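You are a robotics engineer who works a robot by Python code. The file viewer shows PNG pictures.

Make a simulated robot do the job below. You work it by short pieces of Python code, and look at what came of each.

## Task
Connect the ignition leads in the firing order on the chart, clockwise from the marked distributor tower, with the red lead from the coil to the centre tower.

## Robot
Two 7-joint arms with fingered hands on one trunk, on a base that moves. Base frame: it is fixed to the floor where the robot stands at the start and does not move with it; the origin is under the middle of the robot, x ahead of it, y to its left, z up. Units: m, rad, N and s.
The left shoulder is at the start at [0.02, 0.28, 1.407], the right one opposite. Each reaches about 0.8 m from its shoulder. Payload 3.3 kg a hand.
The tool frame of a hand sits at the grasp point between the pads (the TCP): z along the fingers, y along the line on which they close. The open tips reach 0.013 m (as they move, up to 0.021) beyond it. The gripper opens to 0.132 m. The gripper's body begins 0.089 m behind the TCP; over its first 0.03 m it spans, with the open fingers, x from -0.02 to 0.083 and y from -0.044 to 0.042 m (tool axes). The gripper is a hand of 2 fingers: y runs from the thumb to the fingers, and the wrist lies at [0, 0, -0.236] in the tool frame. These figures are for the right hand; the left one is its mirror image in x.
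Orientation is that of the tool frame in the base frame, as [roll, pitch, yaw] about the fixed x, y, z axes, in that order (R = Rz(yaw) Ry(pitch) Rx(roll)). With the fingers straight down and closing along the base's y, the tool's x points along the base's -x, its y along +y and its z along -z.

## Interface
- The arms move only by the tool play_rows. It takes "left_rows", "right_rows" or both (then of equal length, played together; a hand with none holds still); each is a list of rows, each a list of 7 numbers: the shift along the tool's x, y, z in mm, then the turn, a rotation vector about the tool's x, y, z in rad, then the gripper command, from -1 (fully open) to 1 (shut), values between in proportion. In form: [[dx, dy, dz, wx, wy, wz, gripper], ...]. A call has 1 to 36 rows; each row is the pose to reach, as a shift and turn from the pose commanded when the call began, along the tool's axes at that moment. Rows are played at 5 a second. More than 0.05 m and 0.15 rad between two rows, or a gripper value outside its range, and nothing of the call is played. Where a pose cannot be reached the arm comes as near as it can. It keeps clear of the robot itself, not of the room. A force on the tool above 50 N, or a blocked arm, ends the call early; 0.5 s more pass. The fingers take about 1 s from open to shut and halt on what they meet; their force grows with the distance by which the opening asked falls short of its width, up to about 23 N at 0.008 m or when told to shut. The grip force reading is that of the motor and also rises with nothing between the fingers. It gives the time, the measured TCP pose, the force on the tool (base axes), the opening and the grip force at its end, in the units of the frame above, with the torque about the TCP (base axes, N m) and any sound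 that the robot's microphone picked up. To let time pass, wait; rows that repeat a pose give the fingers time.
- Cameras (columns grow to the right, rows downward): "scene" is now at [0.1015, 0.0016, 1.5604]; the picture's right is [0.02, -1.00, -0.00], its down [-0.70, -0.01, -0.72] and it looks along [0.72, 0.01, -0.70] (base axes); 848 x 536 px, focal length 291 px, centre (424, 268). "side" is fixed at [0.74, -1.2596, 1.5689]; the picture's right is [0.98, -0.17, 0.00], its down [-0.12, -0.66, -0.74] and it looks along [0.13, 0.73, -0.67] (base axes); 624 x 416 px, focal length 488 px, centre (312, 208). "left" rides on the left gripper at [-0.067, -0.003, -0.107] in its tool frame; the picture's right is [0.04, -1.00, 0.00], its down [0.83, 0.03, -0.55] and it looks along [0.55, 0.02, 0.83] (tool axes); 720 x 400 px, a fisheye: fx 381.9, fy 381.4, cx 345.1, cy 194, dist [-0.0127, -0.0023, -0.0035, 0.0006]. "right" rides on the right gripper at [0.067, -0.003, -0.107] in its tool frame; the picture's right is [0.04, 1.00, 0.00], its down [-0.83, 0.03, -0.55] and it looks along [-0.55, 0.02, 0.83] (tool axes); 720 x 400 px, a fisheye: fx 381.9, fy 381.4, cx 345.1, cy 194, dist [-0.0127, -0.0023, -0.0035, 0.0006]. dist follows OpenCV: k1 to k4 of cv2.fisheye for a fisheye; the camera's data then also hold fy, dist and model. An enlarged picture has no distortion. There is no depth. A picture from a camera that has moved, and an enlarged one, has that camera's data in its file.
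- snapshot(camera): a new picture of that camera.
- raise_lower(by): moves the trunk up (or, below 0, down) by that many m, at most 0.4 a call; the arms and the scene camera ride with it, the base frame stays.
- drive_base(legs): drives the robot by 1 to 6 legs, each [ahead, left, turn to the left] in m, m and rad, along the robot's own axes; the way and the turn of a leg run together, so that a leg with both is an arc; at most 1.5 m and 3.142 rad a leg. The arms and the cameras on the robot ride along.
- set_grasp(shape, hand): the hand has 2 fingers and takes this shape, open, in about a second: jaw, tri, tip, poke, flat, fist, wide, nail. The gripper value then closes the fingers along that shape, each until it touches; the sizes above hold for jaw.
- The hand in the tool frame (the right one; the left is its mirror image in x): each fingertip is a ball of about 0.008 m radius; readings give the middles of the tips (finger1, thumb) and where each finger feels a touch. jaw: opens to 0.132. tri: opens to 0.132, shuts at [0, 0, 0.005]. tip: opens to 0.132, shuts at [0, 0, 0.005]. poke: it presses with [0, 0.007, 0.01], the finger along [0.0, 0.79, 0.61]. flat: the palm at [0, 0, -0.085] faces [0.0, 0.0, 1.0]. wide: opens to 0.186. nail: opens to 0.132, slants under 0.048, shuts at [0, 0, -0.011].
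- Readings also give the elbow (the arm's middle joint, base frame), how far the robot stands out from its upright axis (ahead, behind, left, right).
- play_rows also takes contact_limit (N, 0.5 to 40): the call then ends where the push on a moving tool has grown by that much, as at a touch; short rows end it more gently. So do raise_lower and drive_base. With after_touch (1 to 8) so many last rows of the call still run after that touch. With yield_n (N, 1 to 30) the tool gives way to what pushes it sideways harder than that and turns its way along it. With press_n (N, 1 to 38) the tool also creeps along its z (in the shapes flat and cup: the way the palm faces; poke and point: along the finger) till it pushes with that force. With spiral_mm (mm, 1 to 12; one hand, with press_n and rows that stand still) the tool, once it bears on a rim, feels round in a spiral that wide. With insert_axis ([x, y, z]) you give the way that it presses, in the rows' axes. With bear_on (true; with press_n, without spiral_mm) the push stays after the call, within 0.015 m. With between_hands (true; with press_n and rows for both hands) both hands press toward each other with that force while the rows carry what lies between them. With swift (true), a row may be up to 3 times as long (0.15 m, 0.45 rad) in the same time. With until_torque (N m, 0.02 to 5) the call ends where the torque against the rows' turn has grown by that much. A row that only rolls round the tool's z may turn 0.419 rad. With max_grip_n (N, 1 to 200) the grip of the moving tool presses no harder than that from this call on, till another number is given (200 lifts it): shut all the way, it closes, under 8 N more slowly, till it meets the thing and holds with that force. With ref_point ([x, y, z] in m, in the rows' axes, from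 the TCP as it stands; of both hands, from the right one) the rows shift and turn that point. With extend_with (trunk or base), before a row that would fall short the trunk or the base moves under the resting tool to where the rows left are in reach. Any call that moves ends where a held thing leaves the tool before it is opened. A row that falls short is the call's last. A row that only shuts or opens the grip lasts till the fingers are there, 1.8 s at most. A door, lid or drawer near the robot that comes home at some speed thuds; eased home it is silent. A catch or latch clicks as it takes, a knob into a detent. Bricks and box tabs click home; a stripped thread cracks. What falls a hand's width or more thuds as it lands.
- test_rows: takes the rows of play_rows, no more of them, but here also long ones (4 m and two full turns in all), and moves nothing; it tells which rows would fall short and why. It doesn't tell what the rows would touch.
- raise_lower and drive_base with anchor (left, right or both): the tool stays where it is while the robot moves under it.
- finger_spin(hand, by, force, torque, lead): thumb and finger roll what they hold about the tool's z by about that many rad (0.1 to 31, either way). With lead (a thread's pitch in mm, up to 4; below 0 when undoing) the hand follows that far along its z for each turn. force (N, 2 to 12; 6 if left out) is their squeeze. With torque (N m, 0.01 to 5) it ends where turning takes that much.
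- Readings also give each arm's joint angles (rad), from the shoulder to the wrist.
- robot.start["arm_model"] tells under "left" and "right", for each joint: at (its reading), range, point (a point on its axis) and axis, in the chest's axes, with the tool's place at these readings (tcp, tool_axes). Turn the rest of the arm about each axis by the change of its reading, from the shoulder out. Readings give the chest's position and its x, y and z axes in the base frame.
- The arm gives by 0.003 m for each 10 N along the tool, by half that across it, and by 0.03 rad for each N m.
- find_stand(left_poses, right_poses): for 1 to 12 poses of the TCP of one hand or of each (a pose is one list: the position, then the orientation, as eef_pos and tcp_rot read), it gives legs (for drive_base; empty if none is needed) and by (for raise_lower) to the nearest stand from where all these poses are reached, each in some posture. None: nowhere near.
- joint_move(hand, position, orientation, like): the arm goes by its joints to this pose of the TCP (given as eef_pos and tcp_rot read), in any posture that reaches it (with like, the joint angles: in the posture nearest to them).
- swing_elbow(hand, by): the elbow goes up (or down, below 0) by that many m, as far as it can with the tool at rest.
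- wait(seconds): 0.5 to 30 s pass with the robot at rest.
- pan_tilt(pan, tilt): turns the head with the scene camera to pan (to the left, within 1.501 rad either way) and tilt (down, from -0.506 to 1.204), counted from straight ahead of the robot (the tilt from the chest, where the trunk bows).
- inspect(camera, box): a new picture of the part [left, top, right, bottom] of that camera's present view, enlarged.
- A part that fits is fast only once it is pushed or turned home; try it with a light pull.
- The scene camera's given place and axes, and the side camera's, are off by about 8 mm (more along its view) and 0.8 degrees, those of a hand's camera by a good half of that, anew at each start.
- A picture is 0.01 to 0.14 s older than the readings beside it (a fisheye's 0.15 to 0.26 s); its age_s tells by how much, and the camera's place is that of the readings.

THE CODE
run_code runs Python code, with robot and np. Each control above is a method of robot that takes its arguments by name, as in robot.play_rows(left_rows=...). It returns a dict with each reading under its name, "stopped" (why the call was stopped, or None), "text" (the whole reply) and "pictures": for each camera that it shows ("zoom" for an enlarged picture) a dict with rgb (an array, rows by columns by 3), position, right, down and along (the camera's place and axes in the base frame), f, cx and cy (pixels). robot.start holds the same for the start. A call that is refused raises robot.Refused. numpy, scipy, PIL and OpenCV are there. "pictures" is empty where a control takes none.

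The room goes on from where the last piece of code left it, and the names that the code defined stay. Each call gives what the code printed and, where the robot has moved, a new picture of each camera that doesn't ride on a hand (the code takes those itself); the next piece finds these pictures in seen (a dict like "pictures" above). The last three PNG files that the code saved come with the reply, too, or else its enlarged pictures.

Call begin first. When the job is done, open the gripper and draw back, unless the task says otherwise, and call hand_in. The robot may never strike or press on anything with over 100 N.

Request:
begin()

```text
The code runs in /workdir/runs/start0.
time: 0.0
left_eef_pos: [0.3232, 0.123, 0.9634]
left_tcp_rot: [3.141, -0.002, 3.14]
left_wrist_force: [-0.6, 0.0, -0.5]
left_ft_torque: [0.02, -0.01, 0.02]
left_opening: 0.1318
left_finger_force: 0.0
left_shape: jaw
left_fingertips: [[0.0004, 0.0738, 0.0051], [0.0, -0.0754, 0.0053]]
left_joint angles: [0.188, -0.044, -0.553, 1.768, 0.168, -1.955, 1.967]
left_elbow: [0.0962, 0.254, 1.1255]
right_eef_pos: [0.3058, -0.1631, 0.9148]
right_tcp_rot: [3.141, 0.0, 3.141]
right_wrist_force: [0.2, -0.5, 0.4]
right_ft_torque: [-0.02, -0.01, -0.02]
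right_opening: 0.1318
right_finger_force: 0.0
right_shape: jaw
right_fingertips: [[-0.0002, 0.0742, 0.0044], [-0.0004, -0.0729, 0.0049]]
right_joint angles: [0.031, -0.171, -0.087, 1.721, -0.712, -1.829, -0.782]
right_elbow: [0.0557, -0.2261, 1.121]
trunk travel left (down, up): [-0.688, 0.073]
robot x, y, heading: [-0.0021, -0.0027, 0.0]
stands out: [0.415, 0.28, 0.339, 0.34]
chest position: [0.0022, -0.0009, 1.4071]
chest axes: [[1.0, 0.0, -0.002], [0.0, 1.0, 0.0], [0.002, 0.0, 1.0]]
head pan, tilt: [0.017, 0.771]
at 0 s; pictures: scene, side
```

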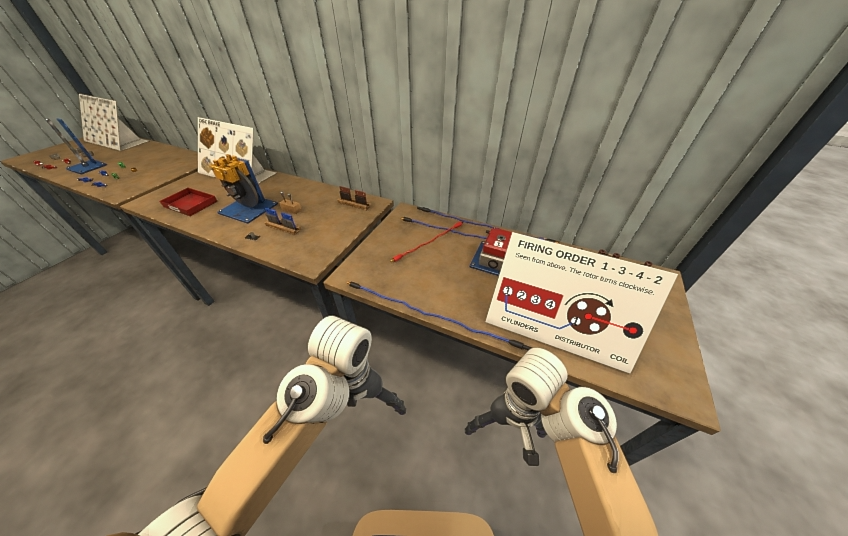

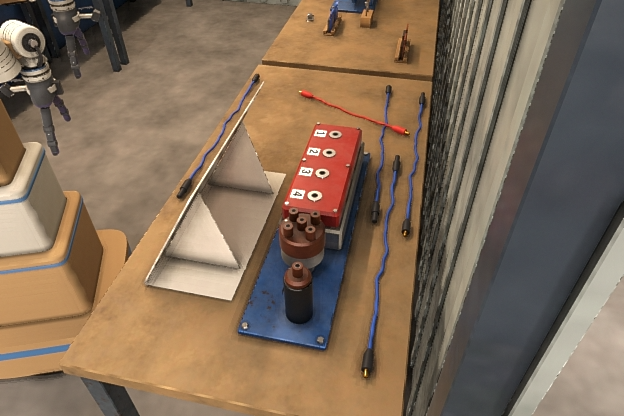

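```python
print(robot.start.keys())
for k,v in robot.start.items():
    if k not in ('pictures','text'): print(k, v)
from PIL import Image
def save(p,name):
    Image.fromarray(np.asarray(p['rgb']).astype(np.uint8)).save(name)
r=robot.inspect(camera='scene',box=[470,210,690,390]); save(r['pictures']['zoom'],'a.png')
r=robot.inspect(camera='side',box=[230,100,430,370]); save(r['pictures']['zoom'],'b.png')
print({k:v for k,v in r['pictures']['zoom'].items() if k!='rgb'}, r['pictures']['zoom']['rgb'].shape)
r=robot.inspect(camera='side',box=[260,190,350,290]); save(r['pictures']['zoom'],'c.png')
```

```text
dict_keys(['stopped', 'text', 'time', 'left_eef_pos', 'left_tcp_rot', 'left_wrist_force', 'left_ft_torque', 'left_opening', 'left_finger_force', 'left_shape', 'left_fingertips', 'left_joint angles', 'left_elbow', 'right_eef_pos', 'right_tcp_rot', 'right_wrist_force', 'right_ft_torque', 'right_opening', 'right_finger_force', 'right_shape', 'right_fingertips', 'right_joint angles', 'right_elbow', 'trunk travel left (down, up)', 'robot x, y, heading', 'stands out', 'chest position', 'chest axes', 'head pan, tilt', 'pictures', 'arm_model'])
stopped None
time 0.0
left_eef_pos [0.3232, 0.123, 0.9634]
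left_tcp_rot [3.141, -0.002, 3.14]
left_wrist_force [-0.6, 0.0, -0.5]
left_ft_torque [0.02, -0.01, 0.02]
left_opening 0.1318
left_finger_force 0.0
left_shape jaw
left_fingertips [[0.0004, 0.0738, 0.0051], [0.0, -0.0754, 0.0053]]
left_joint angles [0.188, -0.044, -0.553, 1.768, 0.168, -1.955, 1.967]
left_elbow [0.0962, 0.254, 1.1255]
right_eef_pos [0.3058, -0.1631, 0.9148]
right_tcp_rot [3.141, 0.0, 3.141]
right_wrist_force [0.2, -0.5, 0.4]
right_ft_torque [-0.02, -0.01, -0.02]
right_opening 0.1318
right_finger_force 0.0
right_shape jaw
right_fingertips [[-0.0002, 0.0742, 0.0044], [-0.0004, -0.0729, 0.0049]]
right_joint angles [0.031, -0.171, -0.087, 1.721, -0.712, -1.829, -0.782]
right_elbow [0.0557, -0.2261, 1.121]
trunk travel left (down, up) [-0.688, 0.073]
robot x, y, heading [-0.0021, -0.0027, 0.0]
stands out [0.415, 0.28, 0.339, 0.34]
chest position [0.0022, -0.0009, 1.4071]
chest axes [[1.0, 0.0, -0.002], [0.0, 1.0, 0.0], [0.002, 0.0, 1.0]]
head pan, tilt [0.017, 0.771]
arm_model {'left': {'at': [0.1885, -0.04276, -0.55309, 1.76767, 0.16685, -1.95477, 1.96716], 'range': [[-1.15192, 2.96706], [-0.40143, 2.56563], [-2.56563, 2.56563], [0.03491, 2.51327], [-1.46608, 1.46608], [-2.00713, 2.00713], [-3.00197, 3.00197]], 'point': [[0.0184, 0.2142, -0.001], [0.0184, 0.2803, -0.001], [0.0349, 0.2765, -0.0867], [0.0968, 0.2529, -0.2815], [0.2608, 0.1486, -0.2343], [0.3213, 0.1233, -0.2077], [0.3214, 0.1233, -0.2627]], 'axis': [[0.0, -1.0, 0.0], [0.9821, 0.0, 0.1886], [-0.1884, 0.0428, 0.9812], [-0.5227, -0.8501, -0.0633], [-0.3474, 0.1447, 0.9265], [-0.3861, -0.9224, -0.0008], [-0.002, 0.0, 1.0]], 'slides': [False, False, False, False, False, False, False], 'tcp': [0.3218, 0.1232, -0.444], 'tool_axes': [[-1.0, 0.0001, -0.002], [0.0001, 1.0, 0.0], [0.002, 0.0, -1.0]]}, 'right':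 {'at': [0.03211, -0.17087, -0.08674, 1.72107, -0.71244, -1.82841, -0.78138], 'range': [[-1.15192, 2.96706], [-0.40143, 2.56563], [-2.56563, 2.56563], [0.03491, 2.51327], [-1.46608, 1.46608], [-2.00713, 2.00713], [-3.00197, 3.00197]], 'point': [[0.0184, -0.2141, -0.001], [0.0184, -0.2802, -0.001], [0.0213, -0.2653, -0.087], [0.0561, -0.2283, -0.2864], [0.2551, -0.2115, -0.2752], [0.3033, -0.1629, -0.2571], [0.3034, -0.1629, -0.3121]], 'axis': [[0.0, -1.0, 0.0], [-0.9994, 0.0, -0.0333], [0.0328, 0.17, -0.9849], [0.0923, -0.9817, -0.1663], [0.1814, 0.1808, -0.9666], [0.7099, -0.7043, 0.0015], [0.002, -0.0001, -1.0]], 'slides': [False, False, False, False, False, False, False], 'tcp': [0.3038, -0.1629, -0.4934], 'tool_axes': [[-1.0, 0.0001, -0.002], [0.0001, 1.0, -0.0001], [0.002, -0.0001, -1.0]]}}
{'position': array([ 0.74  , -1.2596,  1.5689]), 'right': array([ 0.9847, -0.1742,  0.    ]), 'down': array([-0.1174, -0.6638, -0.7387]), 'along': array([ 0.1287,  0.7274, -0.6741]), 'f': 752.4, 'cx': 284.3, 'cy': 166.4, 'age_s': 0.096} (416, 624, 3)
at 0 s; pictures: a.png, b.png, c.png
```

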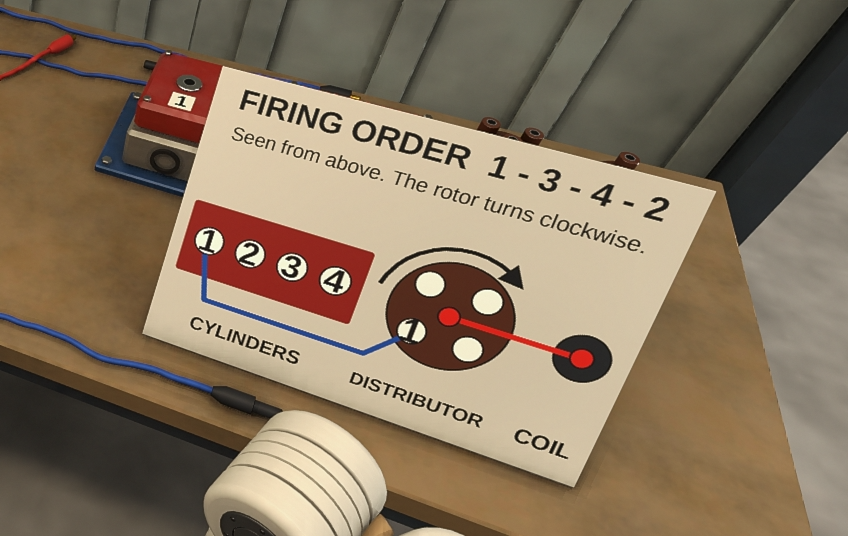

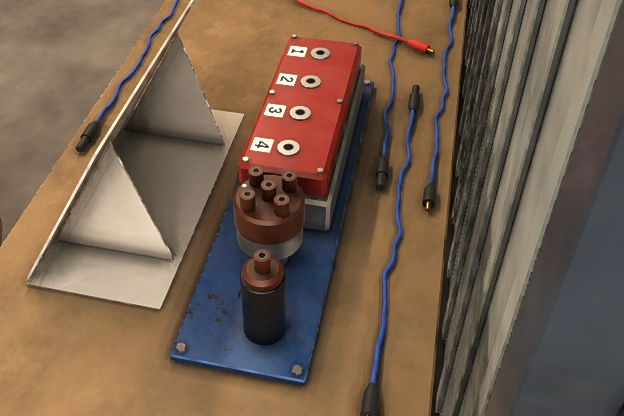

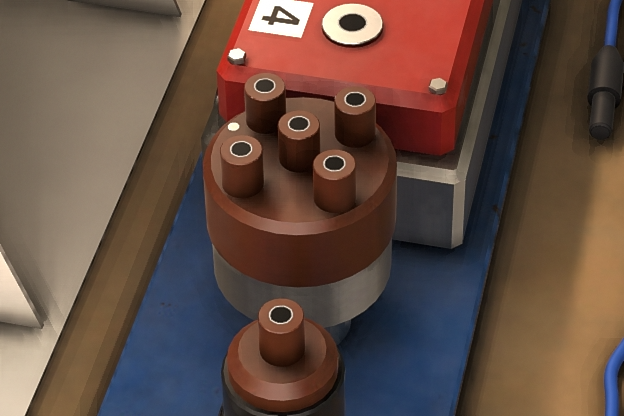

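```python
r=robot.inspect(camera='side',box=[355,140,445,250]); save(r['pictures']['zoom'],'a.png')
r=robot.inspect(camera='side',box=[290,70,440,160]); save(r['pictures']['zoom'],'b.png')
r=robot.inspect(camera='side',box=[330,325,410,390]); save(r['pictures']['zoom'],'c.png')
```

```text
at 0 s; pictures: a.png, b.png, c.png
```

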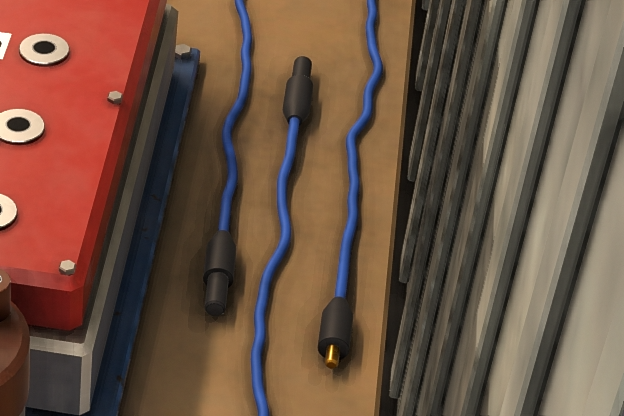

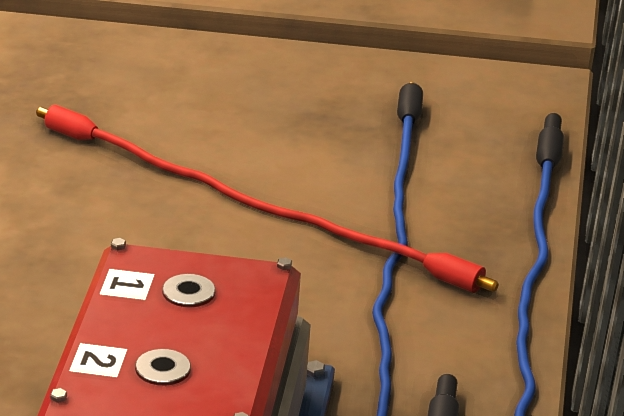

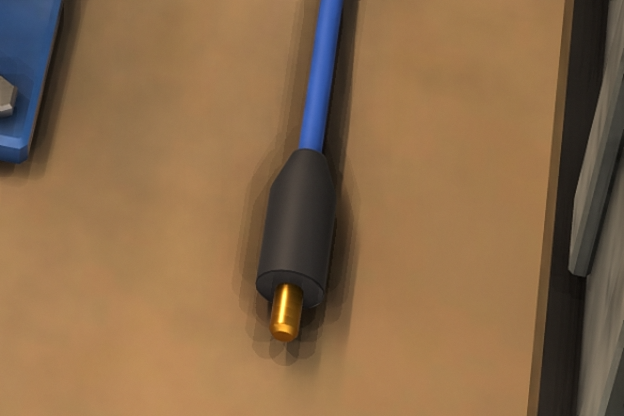

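```python
import cv2
from scipy.spatial.transform import Rotation as Rot
np.set_printoptions(precision=4,suppress=True,linewidth=150)
def ray(p,u,v):
    if 'dist' in p and p.get('dist') is not None:
        K=np.array([[p['f'],0,p['cx']],[0,p.get('fy',p['f']),p['cy']],[0,0,1.]])
        x,y=cv2.fisheye.undistortPoints(np.array([[[u,v]]],float),K,np.array(p['dist'],float))[0,0]
    else:
        x=(u-p['cx'])/p['f']; y=(v-p['cy'])/p['f']
    d=x*np.array(p['right'])+y*np.array(p['down'])+np.array(p['along'])
    return np.array(p['position'],float), d/np.linalg.norm(d)
def proj(p,X):
    d=np.array(X,float)-np.array(p['position'])
    c=np.array([d@p['right'],d@p['down'],d@p['along']])
    if 'dist' in p and p.get('dist') is not None:
        K=np.array([[p['f'],0,p['cx']],[0,p.get('fy',p['f']),p['cy']],[0,0,1.]])
        return cv2.fisheye.distortPoints(np.array([[[c[0]/c[2],c[1]/c[2]]]]),K,np.array(p['dist'],float))[0,0]
    return np.array([p['cx']+p['f']*c[0]/c[2],p['cy']+p['f']*c[1]/c[2]])
def onz(p,u,v,z):
    o,d=ray(p,u,v); return o+d*(z-o[2])/d[2]
def tri(*obs):
    A=np.zeros((3,3));b=np.zeros(3);R=[]
    for p,u,v in obs:
        o,d=ray(p,u,v);M=np.eye(3)-np.outer(d,d);A+=M;b+=M@o;R.append((o,M))
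    X=np.linalg.solve(A,b)
    return X,[round(float(np.linalg.norm(M@(X-o)))*1000,1) for o,M in R]
S0=robot.start['pictures']['scene'];D0=robot.start['pictures']['side']
print({k:v for k,v in S0.items() if k!='rgb'})
print('well1',tri((S0,499,234),(D0,335,133.5)))
print('red a',tri((S0,394,259),(D0,303,93)))
print('red b',tri((S0,459,225),(D0,402,131)))
print('blue front left',tri((S0,353,285),(D0,256,77)))
print('blue front right',tri((S0,519,345),(D0,184,187)))
print('table near right corner',tri((S0,719,429),(D0,63,364)))
print('table near left corner',tri((S0,324,282),(D0,261,64)))
print('chart top left',tri((S0,513,233),(D0,264,83)))
print('chart top right',tri((S0,677,272),(D0,169,224)))
print('chart bot right',tri((S0,632,373),(D0,146,284)))
```

```text
{'position': array([0.1015, 0.0016, 1.5604]), 'right': array([ 0.0179, -0.9998, -0.0001]), 'down': array([-0.6975, -0.0125, -0.7165]), 'along': array([ 0.7164,  0.0129, -0.6976]), 'f': 291.0, 'cx': 424.0, 'cy': 268.0, 'age_s': 0.053}
well1 (array([ 0.9752, -0.2643,  0.8897]), [2.0, 2.0])
red a (array([0.9563, 0.1372, 0.7791]), [2.3, 2.3])
red b (array([ 1.198 , -0.1366,  0.7791]), [7.2, 7.2])
blue front left (array([0.8165, 0.2746, 0.7772]), [3.1, 3.1])
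blue front right (array([ 0.5823, -0.2764,  0.7771]), [5.8, 5.8])
table near right corner (array([ 0.3653, -0.7278,  0.7619]), [11.0, 11.0])
table near left corner (array([0.8433, 0.3917, 0.7644]), [4.7, 4.7])
chart top left (array([ 0.8059, -0.2509,  1.0305]), [3.9, 3.9])
chart top right (array([ 0.6276, -0.6516,  1.0224]), [20.3, 20.3])
chart bot right (array([ 0.5048, -0.5762,  0.7731]), [10.6, 10.6])
at 0 s; pictures: none, as the robot has not moved
```

```python
th=np.arctan2(-(0.8433-0.3653),(0.3917+0.7278)); print(th)
U=np.array([np.cos(th),np.sin(th),0]);V=np.array([-np.sin(th),np.cos(th),0]);Z=np.array([0,0,1.])
def tb(X): return np.array([X@U,X@V,X[2]])
for n,(u,v,z) in dict(A_nose=(374,222,.775),A_pin=(388,85,.775),B_nose=(397,155,.775),B_pin=(366,377,.775),C_nose=(423,92,.775),C_pin=(405,237,.775),F_pin=(257,73,.775),F_nose=(180,197,.775),R1=(299,92,.775),R2=(409,133,.775),
  w1=(335,133.5,.889),w2=(329,152.5,.889),w3=(322.5,173,.889),w4=(315,196,.889),backR=(410,410,.765),backL=(433,80,.765),frontR=(63,364,.765),frontL=(261,64,.765),plate1=(238,331,.775),plate2=(325,346,.775),plate3=(371,155,.775),chartbase1=(233,300,.767),chartbase2=(285,173,.767),chartbase3=(146,284,.767)).items():
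    print(n,tb(onz(D0,u,v,z)))
r=robot.inspect(camera='scene',box=[380,190,530,290]); save(r['pictures']['zoom'],'a.png')
r=robot.inspect(camera='scene',box=[580,230,680,290]); save(r['pictures']['zoom'],'b.png');ZS=r['pictures']['zoom']
r=robot.inspect(camera='side',box=[0,130,200,340]); save(r['pictures']['zoom'],'c.png')
```

```text
-0.4035434240150158
A_nose [ 1.1304 -0.0349  0.775 ]
A_pin [1.0871 0.6288 0.775 ]
B_nose [1.156  0.2418 0.775 ]
B_pin [ 1.1694 -0.4261  0.775 ]
C_nose [1.2036 0.6079 0.775 ]
C_pin [ 1.2053 -0.0677  0.775 ]
F_pin [0.636  0.6113 0.775 ]
F_nose [ 0.6512 -0.0551  0.775 ]
R1 [0.8099 0.5164 0.775 ]
R2 [1.179  0.3574 0.775 ]
w1 [0.9999 0.1377 0.889 ]
w2 [1.0015 0.0561 0.889 ]
w3 [ 1.003  -0.0235  0.889 ]
w4 [ 1.0041 -0.1039  0.889 ]
backR [ 1.2501 -0.463   0.765 ]
backL [1.2321 0.7177 0.765 ]
frontR [ 0.6318 -0.5195  0.765 ]
frontL [0.622  0.6992 0.765 ]
plate1 [ 0.9201 -0.388   0.775 ]
plate2 [ 1.0869 -0.3822  0.775 ]
plate3 [1.0867 0.2257 0.775 ]
chartbase1 [ 0.8833 -0.3164  0.767 ]
chartbase2 [0.8756 0.1056 0.767 ]
chartbase3 [ 0.6929 -0.3187  0.767 ]
at 0 s; pictures: a.png, b.png, c.png
```

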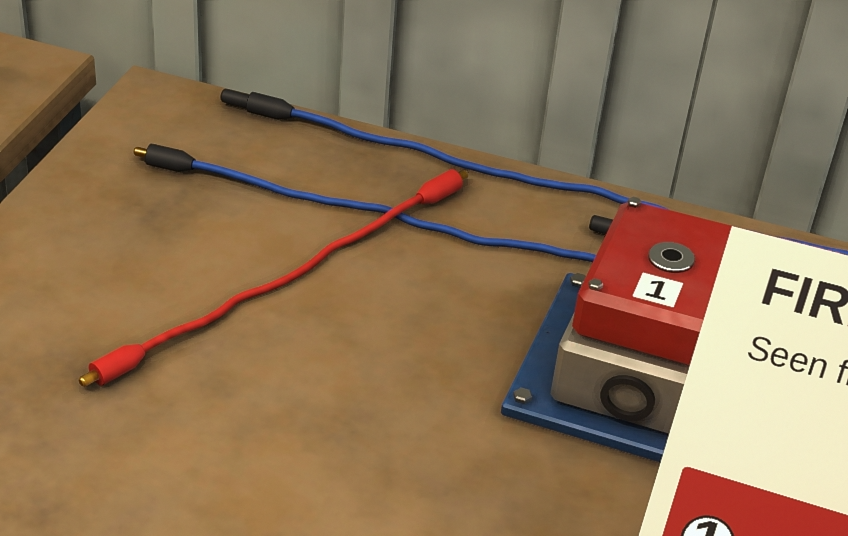

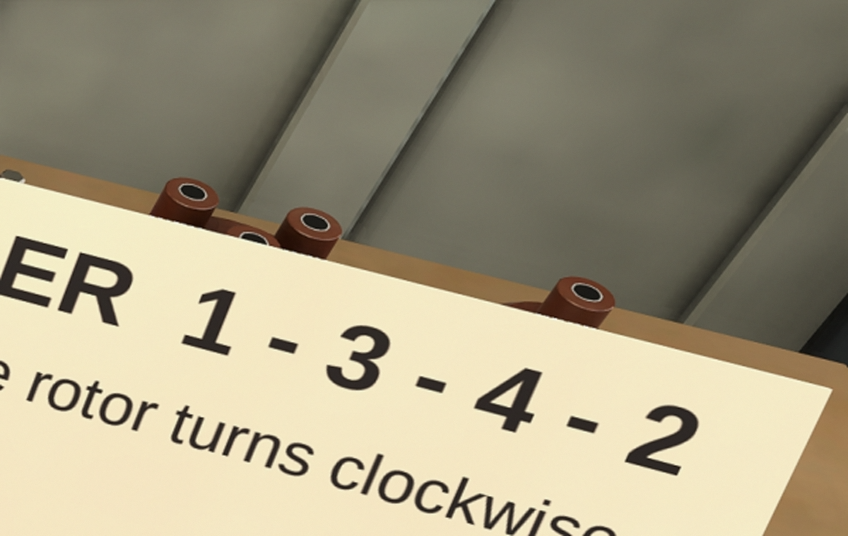

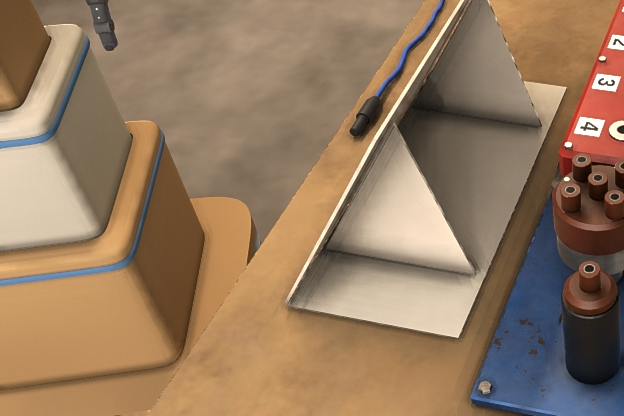

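```python
import time
from scipy.optimize import least_squares
ST={'r':robot.start}
GR={'left':-1.0,'right':-1.0}
def upd(r):
    if 'left_eef_pos' in r: ST['r']=r
    return r
def Rm(rpy): return Rot.from_euler('xyz',rpy).as_matrix()
def rpy(R): return Rot.from_matrix(R).as_euler('xyz')
def pose(h):
    r=ST['r']; return np.array(r[h+'_eef_pos'],float),Rm(r[h+'_tcp_rot'])
def gv(op): return float(np.clip(1-2*op/0.132,-1,1))
def mkrows(h,wps,grip=None,step=0.03,rstep=0.1,n=None):
    p0,R0=pose(h); rows=[]; pa,Ra=p0,R0
    g=GR[h] if grip is None else grip
    for p,R in wps:
        p=pa if p is None else np.array(p,float); R=Ra if R is None else R
        rv=Rot.from_matrix(Ra.T@R).as_rotvec()
        k=n or max(1,int(np.ceil(max(np.linalg.norm(p-pa)/step,np.linalg.norm(rv)/rstep))))
        for i in range(1,k+1):
            s=i/k; pi=pa+(p-pa)*s; Ri=Ra@Rot.from_rotvec(rv*s).as_matrix()
            rows.append([float(x) for x in list(R0.T@(pi-p0)*1000)+list(Rot.from_matrix(R0.T@Ri).as_rotvec())+[g]])
        pa,Ra=p,R
    return rows
def rep(h,r=None):
    r=r or ST['r'];p,R=pose(h)
    print(h,'t',r['time'],'tb',tb(p),'z_t',tb(R[:,2]).round(2),'x_t',tb(R[:,0]).round(2),'F',tb(np.array(r[h+'_wrist_force'])).round(1),'op',r[h+'_opening'],'gf',r[h+'_finger_force'],'elb',tb(np.array(r[h+'_elbow'])).round(3),'q',r[h+'_joint angles'],'STOP:',r['stopped'])
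def move(h,p=None,R=None,grip=None,step=0.03,rstep=0.1,quiet=False,**kw):
    if grip is not None: GR[h]=grip
    while True:
        rows=mkrows(h,[(p,R)],step=step,rstep=rstep)
        r=upd(robot.play_rows(**{h+'_rows':rows[:36]},**kw))
        if len(rows)<=36 or r['stopped']: break
    if not quiet or r['stopped']: rep(h)
    return r
def W(u,v,z): return u*U+v*V+z*Z
AM=robot.start['arm_model']
def fk(h,q,pts=False):
    m=AM[h];T=np.eye(4);P=[]
    for i in range(7):
        a=np.array(m['axis'][i]);a=a/np.linalg.norm(a);c=np.array(m['point'][i])
        P.append(T[:3,:3]@c+T[:3,3])
        Ri=cv2.Rodrigues(a*(q[i]-m['at'][i]))[0];Ti=np.eye(4);Ti[:3,:3]=Ri;Ti[:3,3]=c-Ri@c;T=T@Ti
    p=T[:3,:3]@np.array(m['tcp'])+T[:3,3];R=T[:3,:3]@np.array(m['tool_axes']).T
    return (p,R,np.array(P)) if pts else (p,R)
print(fk('left',robot.start['left_joint angles'],True))
print(fk('left',np.zeros(7),True));print(fk('right',np.zeros(7),True))
print('BL',tb(tri((ZS,192,192),(D0,305+(355-312)*100/416,240+(99-208)*100/416))[0]))
print('BR',tb(tri((ZS,314,222),(D0,305+(334-312)*100/416,240+(163-208)*100/416))[0]))
print('coil',tb(tri((ZS,586,292),(D0,305+(281-312)*100/416,240+(315-208)*100/416))[0]))
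p,R=pose('left'); r=move('left',[0.33,0.17,1.15],R,grip=gv(0.02))
print(r['text']); print(r['pictures'].keys())
p,R=pose('right'); r=move('right',[0.33,-0.17,1.15],R,grip=gv(0.02))
```

```text
(array([ 0.3215,  0.1226, -0.4439]), array([[-1.    , -0.0006,  0.0014],
       [-0.0006,  1.    , -0.0017],
       [-0.0014, -0.0017, -1.    ]]), array([[ 0.0184,  0.2142, -0.001 ],
       [ 0.0184,  0.2803, -0.001 ],
       [ 0.0349,  0.2764, -0.0867],
       [ 0.0967,  0.2525, -0.2815],
       [ 0.2606,  0.1483, -0.2342],
       [ 0.3212,  0.1231, -0.2076],
       [ 0.3212,  0.123 , -0.2626]]))
(array([ 0.0192,  0.2802, -0.7972]), array([[ 0.    ,  1.    ,  0.0012],
       [ 1.    , -0.    ,  0.    ],
       [ 0.    ,  0.0012, -1.    ]]), array([[ 0.0184,  0.2142, -0.001 ],
       [ 0.0184,  0.2803, -0.001 ],
       [ 0.0185,  0.2802, -0.0884],
       [ 0.0471,  0.2802, -0.2921],
       [ 0.019 ,  0.2802, -0.4901],
       [ 0.0191,  0.2803, -0.5609],
       [ 0.0191,  0.2803, -0.6159]]))
(array([ 0.0193, -0.2803, -0.7973]), array([[-0.    ,  1.    ,  0.0011],
       [ 1.    ,  0.0001, -0.    ],
       [-0.    ,  0.0011, -1.    ]]), array([[ 0.0184, -0.2141, -0.001 ],
       [ 0.0184, -0.2802, -0.001 ],
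       [ 0.0185, -0.2801, -0.0883],
       [ 0.047 , -0.2802, -0.2921],
       [ 0.0189, -0.2803, -0.4902],
       [ 0.019 , -0.2803, -0.561 ],
       [ 0.019 , -0.2803, -0.616 ]]))
BL [ 1.0213 -0.1996  0.9206]
BR [ 1.0212 -0.2431  0.9208]
coil [ 1.0195 -0.3358  0.9207]
left t 1.4 tb [0.2468 0.2437 0.9785] z_t [-0. -0. -1.] x_t [-0.92 -0.39  0.  ] F [-0.3 -0.1 -0.4] op 0.0583 gf 0.1 elb [-0.008  0.269  1.126] q [0.187, -0.061, -0.508, 1.82, 0.087, -2.014, 2.0] STOP: None
time: 1.4
left_eef_pos: [0.3227, 0.1272, 0.9785]
left_tcp_rot: [3.141, -0.002, 3.14]
left_wrist_force: [-0.3, 0.0, -0.4]
left_ft_torque: [0.02, 0.01, 0.04]
left_opening: 0.0583
left_finger_force: 0.1
left_shape: jaw
left_fingertips: [[-0.0002, 0.0314, 0.0059], [-0.0003, -0.0441, 0.0048]]
left_joint angles: [0.187, -0.061, -0.508, 1.82, 0.087, -2.014, 2.0]
left_elbow: [0.0981, 0.2502, 1.1258]
left hand out of reach, approached as far as the arm can: row 1 (row 1: joint 6 at its end (1 is at the shoulder); short by 0.012 m and 0.0 rad)
right_eef_pos: [0.3058, -0.1632, 0.9144]
right_tcp_rot: [3.141, 0.0, 3.141]
right_wrist_force: [-0.3, 0.0, 0.8]
right_ft_torque: [-0.01, -0.02, 0.02]
right_opening: 0.1318
right_finger_force: 0.0
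right_shape: jaw
right_fingertips: [[-0.0002, 0.0742, 0.0044], [-0.0004, -0.0729, 0.0049]]
right_joint angles: [0.033, -0.171, -0.086, 1.721, -0.712, -1.829, -0.782]
right_elbow: [0.0578, -0.2298, 1.1203]
left joints allow a turn about the tool's z of: [1.222, -1.047]
trunk travel left (down, up): [-0.688, 0.073]
robot x, y, heading: [-0.0021, -0.0027, 0.0]
stands out: [0.414, 0.28, 0.337, 0.34]
chest position: [0.0021, -0.0009, 1.4067]
chest axes: [[1.0, 0.0, -0.002], [0.0, 1.0, 0.0], [0.002, 0.0, 1.0]]
head pan, tilt: [0.017, 0.771]
dict_keys([])
right t 3.9 tb [ 0.351  -0.0279  0.9734] z_t [-0.  0. -1.] x_t [-0.92 -0.39 -0.  ] F [-0.1 -0.5  0.1] op 0.0286 gf 5.5 elb [ 0.166 -0.207  1.12 ] q [0.093, -0.047, -0.367, 1.906, -0.024, -2.009, -1.18] STOP: None
at 4 s; pictures: scene, side
```

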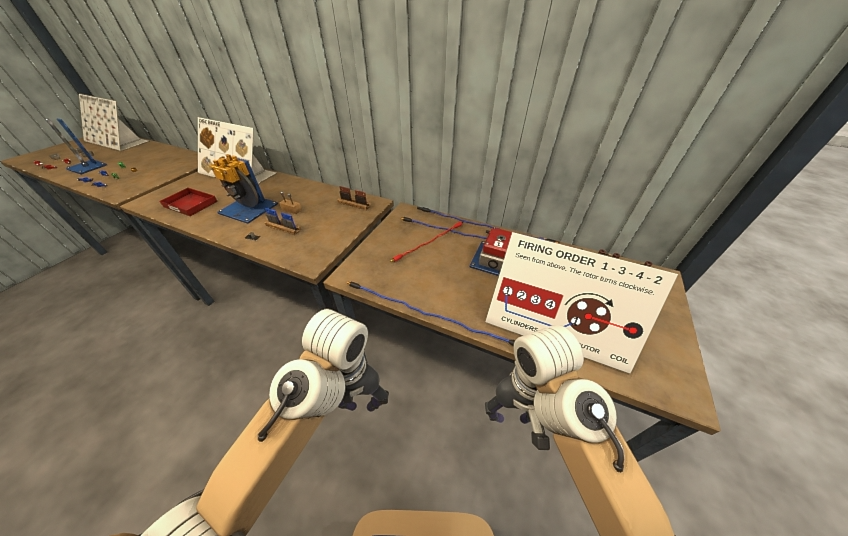

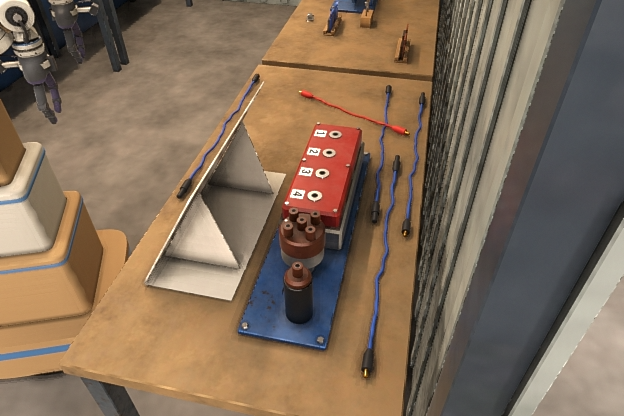

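```python
def rep(h,r=None):
    r=r or ST['r'];p,R=pose(h)
    print(h,'t',r['time'],'tb',tb(p),'z_t',tb(R[:,2]).round(2),'x_t',tb(R[:,0]).round(2),'F',tb(np.array(r[h+'_wrist_force'])).round(1),'op',r[h+'_opening'],'gf',r[h+'_finger_force'],'elb',tb(np.array(r[h+'_elbow'])).round(3),'q',r[h+'_joint angles'],'STOP:',r['stopped'])
    for l in r['text'].split('\n'):
        k=l.split(':')[0]
        if k not in robot.start and 'joints allow' not in l and l.strip(): print('   >>',l)
def ori(psi,t,flip=False):
    psi=np.radians(psi);t=np.radians(t)
    hd=np.cos(psi)*U+np.sin(psi)*V; z=np.sin(t)*hd-np.cos(t)*Z; y=np.cross(Z,hd)*(-1 if flip else 1)
    return np.column_stack([np.cross(y,z),y,z])
def snap(c,name=None):
    r=upd(robot.snapshot(camera=c));p=r['pictures'][c]
    if name: save(p,name)
    return p
def zoom(c,box,name=None):
    r=robot.inspect(camera=c,box=[int(round(x)) for x in box]);p=r['pictures']['zoom']
    if name: save(p,name)
    return p
move('left',[0.45,0.14,1.2],ori(0,70))
move('right',[0.45,-0.14,1.2],ori(46,70))
print(ST['r']['right_fingertips'])
s=snap('scene');a=proj(s,pose('right')[0]);zoom('scene',[a[0]-80,a[1]-40,a[0]+120,a[1]+130],'a.png')
L=snap('left','b.png');Rr=snap('right','c.png')
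print({k:v for k,v in L.items() if k!='rgb'})
```

```text
left t 6.8 tb [0.3356 0.2947 1.156 ] z_t [ 0.84  0.04 -0.55] x_t [-0.54 -0.07 -0.84] F [-0.1 -0.2  0. ] op 0.0191 gf 0.0 elb [-0.063  0.216  1.121] q [-0.07, -0.155, -0.302, 2.391, 0.213, -1.374, 1.23] STOP: None
   >> left hand out of reach, approached as far as the arm can: row 11 (row 11: the arm can't take that pose from this posture; short by 0.01 m and 0.052 rad)
right t 9.5 tb [0.4439 0.0305 1.1511] z_t [ 0.6   0.56 -0.57] x_t [-0.45 -0.35 -0.82] F [-0.3 -0.3 -0.3] op 0.0203 gf 0.1 elb [ 0.115 -0.206  1.118] q [-0.073, -0.134, -0.269, 2.398, 0.096, -1.403, -1.789] STOP: None
   >> right hand out of reach, approached as far as the arm can: row 11 (row 11: the arm would meet the robot's body; short by 0.015 m and 0.07 rad)
[[0.0, 0.0177, 0.0055], [-0.0006, -0.0192, 0.0047]]
{'position': array([0.3745, 0.1572, 1.2709]), 'right': array([-0.3443, -0.9389,  0.004 ]), 'down': array([-0.8639,  0.3152, -0.393 ]), 'along': array([ 0.3678, -0.1388, -0.9195]), 'f': 381.9, 'cx': 345.1, 'cy': 194.0, 'fy': 381.4, 'dist': array([-0.0127, -0.0023, -0.0035,  0.0006]), 'model': 'fisheye', 'age_s': 0.193}
at 9 s; pictures: scene, side, a.png, b.png, c.png
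```

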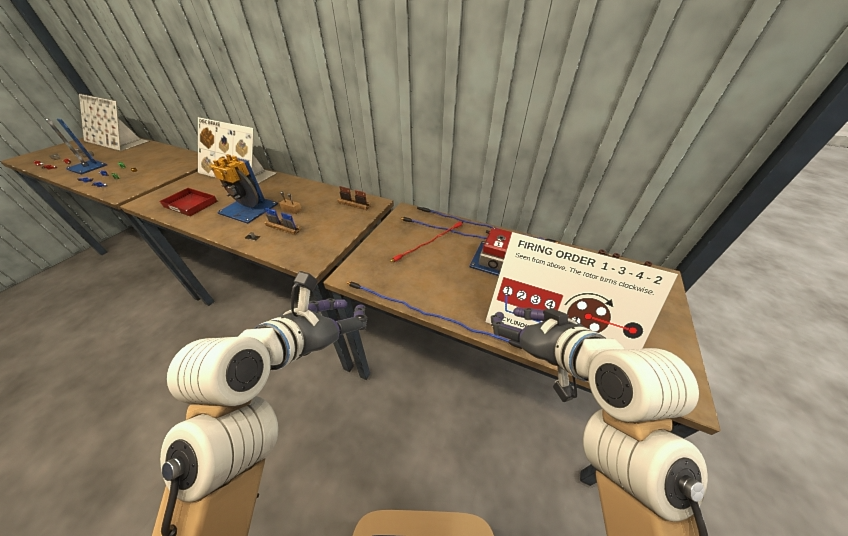

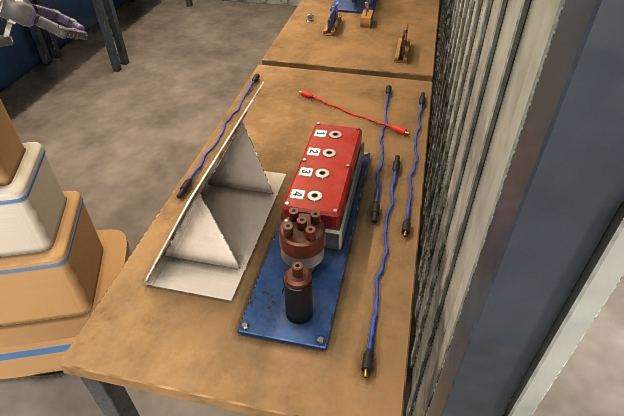

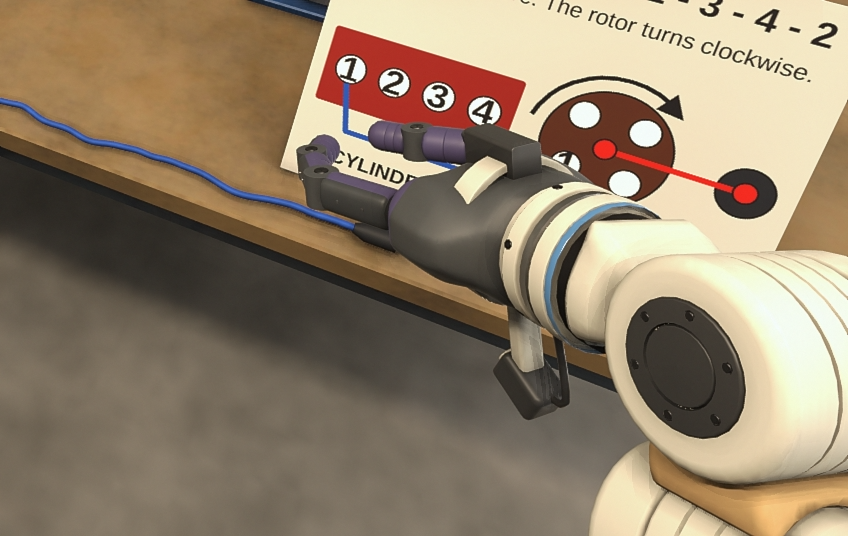

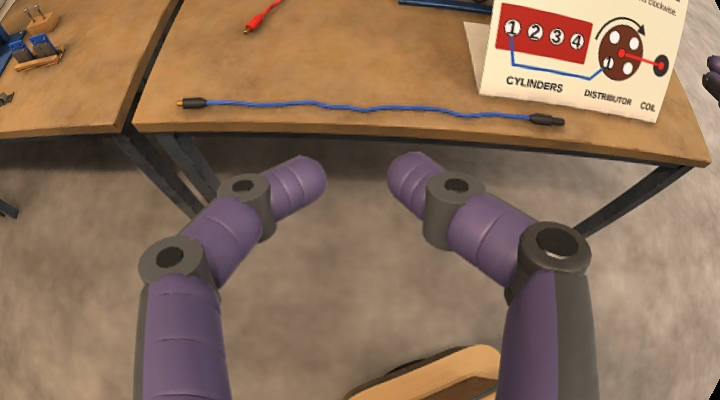

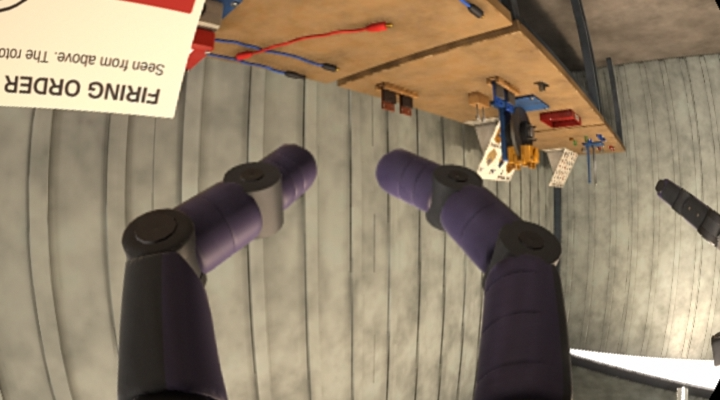

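```python
def grip(h,op=None,g=None,n=3,**kw):
    GR[h]=gv(op) if g is None else g
    r=upd(robot.play_rows(**{h+'_rows':[[0,0,0,0,0,0,GR[h]]]*n},**kw)); return r
move('left',[0.5,0.17,1.17],ori(10,55));move('right',[0.5,-0.17,1.17],ori(30,55))
ims=[]
for sh in ['tip','nail','jaw']:
    upd(robot.set_grasp(shape=sh,hand='left'))
    for op in (0.02,0.045):
        r=grip('left',op,n=8);print(sh,op,r['left_opening'],r['left_fingertips'])
        ims.append(snap('left')['rgb'])
Image.fromarray(np.vstack([np.hstack(ims[i:i+2]) for i in (0,2,4)])).save('a.png')
```

```text
left t 10.7 tb [0.3933 0.3533 1.1698] z_t [ 0.81  0.14 -0.57] x_t [-0.56 -0.1  -0.82] F [-0.   0.1 -0.2] op 0.0191 gf 0.0 elb [-0.    0.28  1.13] q [0.225, -0.04, -0.286, 2.161, 0.232, -1.422, 1.395] STOP: None
right t 11.9 tb [0.5269 0.0406 1.1716] z_t [ 0.71  0.41 -0.57] x_t [-0.49 -0.29 -0.82] F [ 0.2 -0.1  0.2] op 0.0204 gf 0.1 elb [ 0.272 -0.264  1.153] q [0.38, 0.288, -0.552, 2.157, 0.014, -1.466, -1.045] STOP: None
tip 0.02 0.0208 [[0.0001, 0.0175, 0.005], [0.0011, -0.0185, 0.0052]]
tip 0.045 0.0452 [[0.0003, 0.0306, 0.0042], [-0.0003, -0.0314, 0.0054]]
nail 0.02 0.0203 [[0.0005, 0.0185, -0.0112], [-0.0004, -0.0192, -0.0112]]
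nail 0.045 0.0434 [[-0.0001, 0.0303, -0.0116], [0.0002, -0.0308, -0.0107]]
jaw 0.02 0.0191 [[-0.0003, 0.018, 0.0056], [0.0007, -0.0187, 0.0051]]
jaw 0.045 0.0439 [[0.0, 0.0308, 0.0052], [0.0001, -0.0305, 0.0047]]
at 33 s; pictures: scene, side, a.png
```

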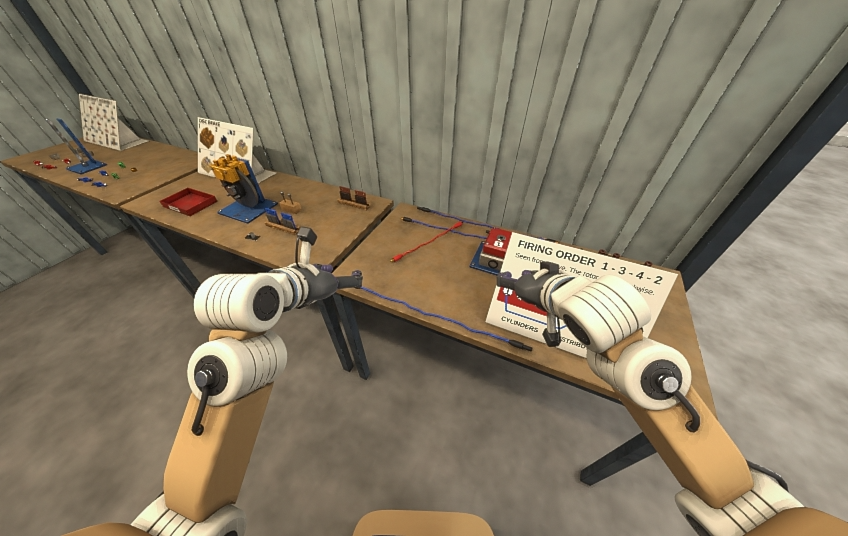

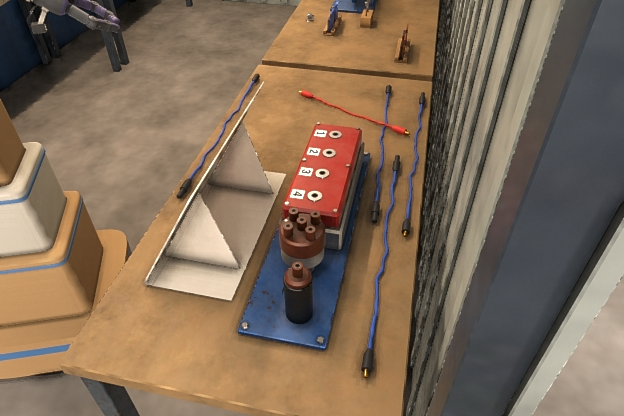

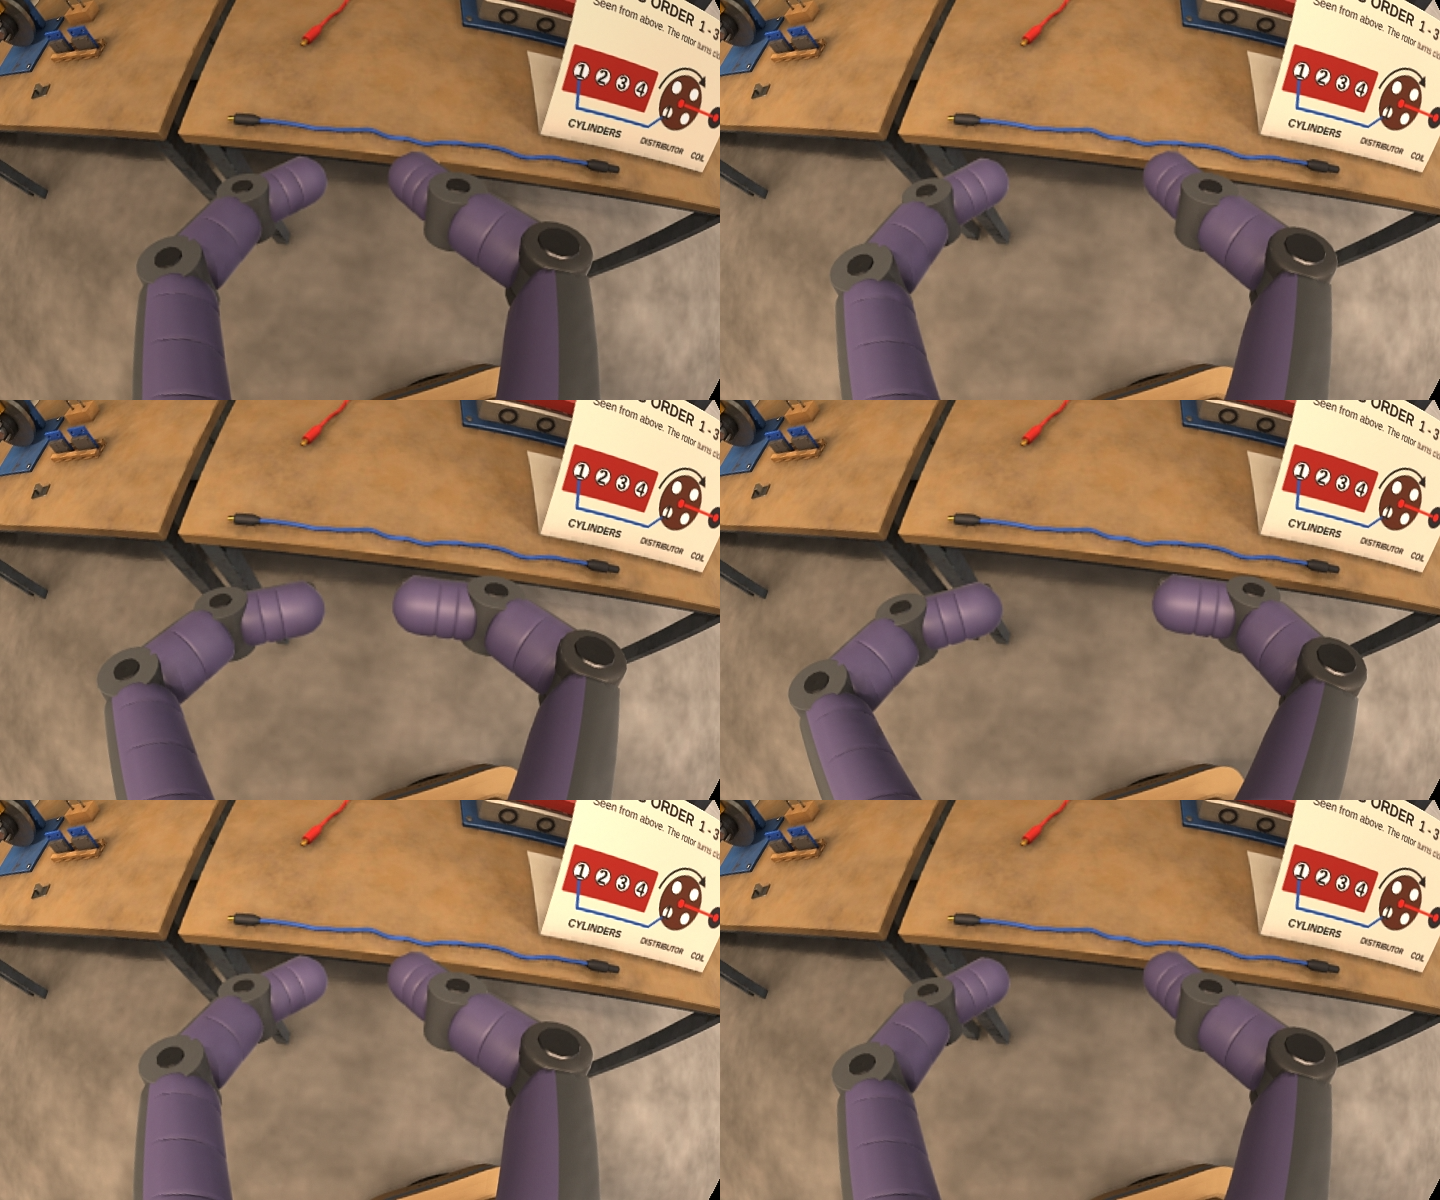

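```python
def sym(pl,pr):
    f=lambda x: np.r_[proj(D0,[x[0],x[1],x[2]])-pl,proj(D0,[x[0],-x[1],x[2]])-pr]
    s=least_squares(f,[0.1,0.15,0.5]);return s.x,s.fun
c=lambda u,v: np.array([100+(u-312)*210/416,235+(v-208)*210/416])
print(sym(c(163,137),c(133,266)));print(sym(c(85,42),c(57,140)))
print(sym(c(204,235),c(182,358)))
r=robot.find_stand(left_poses=[list(W(1.2,0.58,0.775))+list(rpy(ori(90,55)))]);print(r['text'])
r=robot.find_stand(right_poses=[list(W(1.2,0.58,0.775))+list(rpy(ori(90,55)))]);print(r['text'])
r=robot.find_stand(right_poses=[list(W(1.02,-0.24,0.95))+list(rpy(ori(0,35)))],left_poses=[list(W(1.0,-0.1,0.92))+list(rpy(ori(-30,35)))]);print(r['text'])
r=robot.drive_base(legs=[[0,0,float(th)]]);upd(r);print(r['text'])
```

```text
(array([0.0042, 0.1424, 0.4592]), array([ 4.4213,  1.6719, -3.8738, -1.4649]))
(array([-0.0153,  0.1048,  0.6869]), array([ 4.8593,  2.542 , -4.3618, -2.2817]))
(array([-0.0121,  0.1378,  0.2213]), array([ 3.633 ,  1.0877, -3.2346, -0.9684]))
legs: [[0.525, 0.0, 0.0], [0.0, 0.0, -1.571]]
by: -0.4
legs: [[0.525, 0.0, 0.0], [0.0, 0.0, 1.047]]
by: -0.4
legs: [[0.375, -0.375, 0.0], [0.0, 0.0, -0.262]]
by: -0.4
time: 34.1
left_eef_pos: [0.5268, -0.0388, 1.1706]
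left_tcp_rot: [-3.141, 0.961, 2.511]
left_wrist_force: [-0.5, 0.0, 0.1]
left_ft_torque: [0.01, 0.04, -0.01]
left_opening: 0.0442
left_finger_force: 0.0
left_shape: jaw
left_fingertips: [[0.0, 0.0308, 0.0052], [0.0001, -0.0305, 0.0047]]
left_joint angles: [0.227, -0.042, -0.284, 2.161, 0.232, -1.426, 1.393]
left_elbow: [0.2039, 0.195, 1.1309]
right_eef_pos: [0.3941, -0.3525, 1.1707]
right_tcp_rot: [3.14, 0.962, 2.863]
right_wrist_force: [-0.3, -1.0, 0.4]
right_ft_torque: [0.01, -0.02, -0.01]
right_opening: 0.0204
right_finger_force: 0.2
right_shape: jaw
right_fingertips: [[0.0, 0.0177, 0.0055], [-0.0006, -0.0192, 0.0047]]
right_joint angles: [0.377, 0.286, -0.55, 2.157, 0.012, -1.463, -1.049]
right_elbow: [-0.0023, -0.3747, 1.1515]
trunk travel left (down, up): [-0.688, 0.073]
robot x, y, heading: [-0.0012, 0.0012, -0.404]
stands out: [0.525, 0.297, 0.334, 0.415]
chest position: [0.0028, -0.0004, 1.4068]
chest axes: [[0.9201, -0.3918, -0.0022], [0.3918, 0.9201, 0.0001], [0.002, -0.0009, 1.0]]
head pan, tilt: [0.017, 0.771]
at 34 s; pictures: scene, side
```

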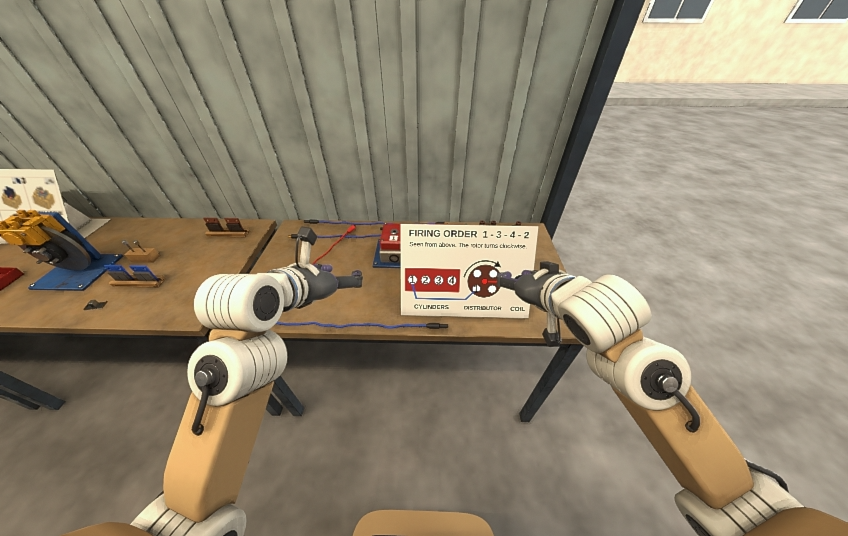

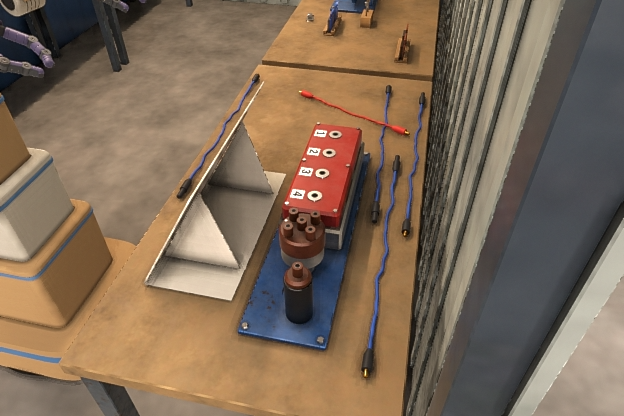

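```python
c=lambda u,v: np.array([u*210/416,130+v*210/416])
print(sym(c(163,137),c(133,266)));print(sym(c(85,42),c(57,140)))
print(sym(c(204,235),c(182,358)))
S1=seen['scene']
print('chart TL',tb(tri((S1,401,224),(S0,513,233),(D0,264,83))[0]),tri((S1,401,224),(D0,264,83))[1])
print('chart BR',tb(tri((S1,529,317),(D0,146,284))[0]))
for z in (1.0,1.02,1.04): print(z,tb(onz(S1,537,226,z)),tb(onz(S1,401,224,z)),tb(onz(D0,264,83,z)))
zoom('side',[0,90,200,390],'a.png')
```

```text
(array([0.1707, 0.1526, 0.4316]), array([ 0.7727,  0.198 , -0.673 , -0.1724]))
(array([0.1344, 0.1149, 0.6671]), array([ 2.2525,  0.8661, -2.0062, -0.7715]))
(array([0.1714, 0.1463, 0.1835]), array([ 0.3103,  0.0585, -0.2752, -0.0519]))
chart TL [0.8396 0.0862 1.0304] [1.7, 1.7]
chart BR [ 0.6914 -0.3291  0.772 ]
1.0 [ 0.8791 -0.3498  1.    ] [0.8818 0.0916 1.    ] [0.8209 0.1471 1.    ]
1.02 [ 0.8513 -0.3372  1.02  ] [0.854  0.0884 1.02  ] [0.8333 0.1114 1.02  ]
1.04 [ 0.8236 -0.3247  1.04  ] [0.8261 0.0852 1.04  ] [0.8458 0.0757 1.04  ]
at 34 s; pictures: a.png
```

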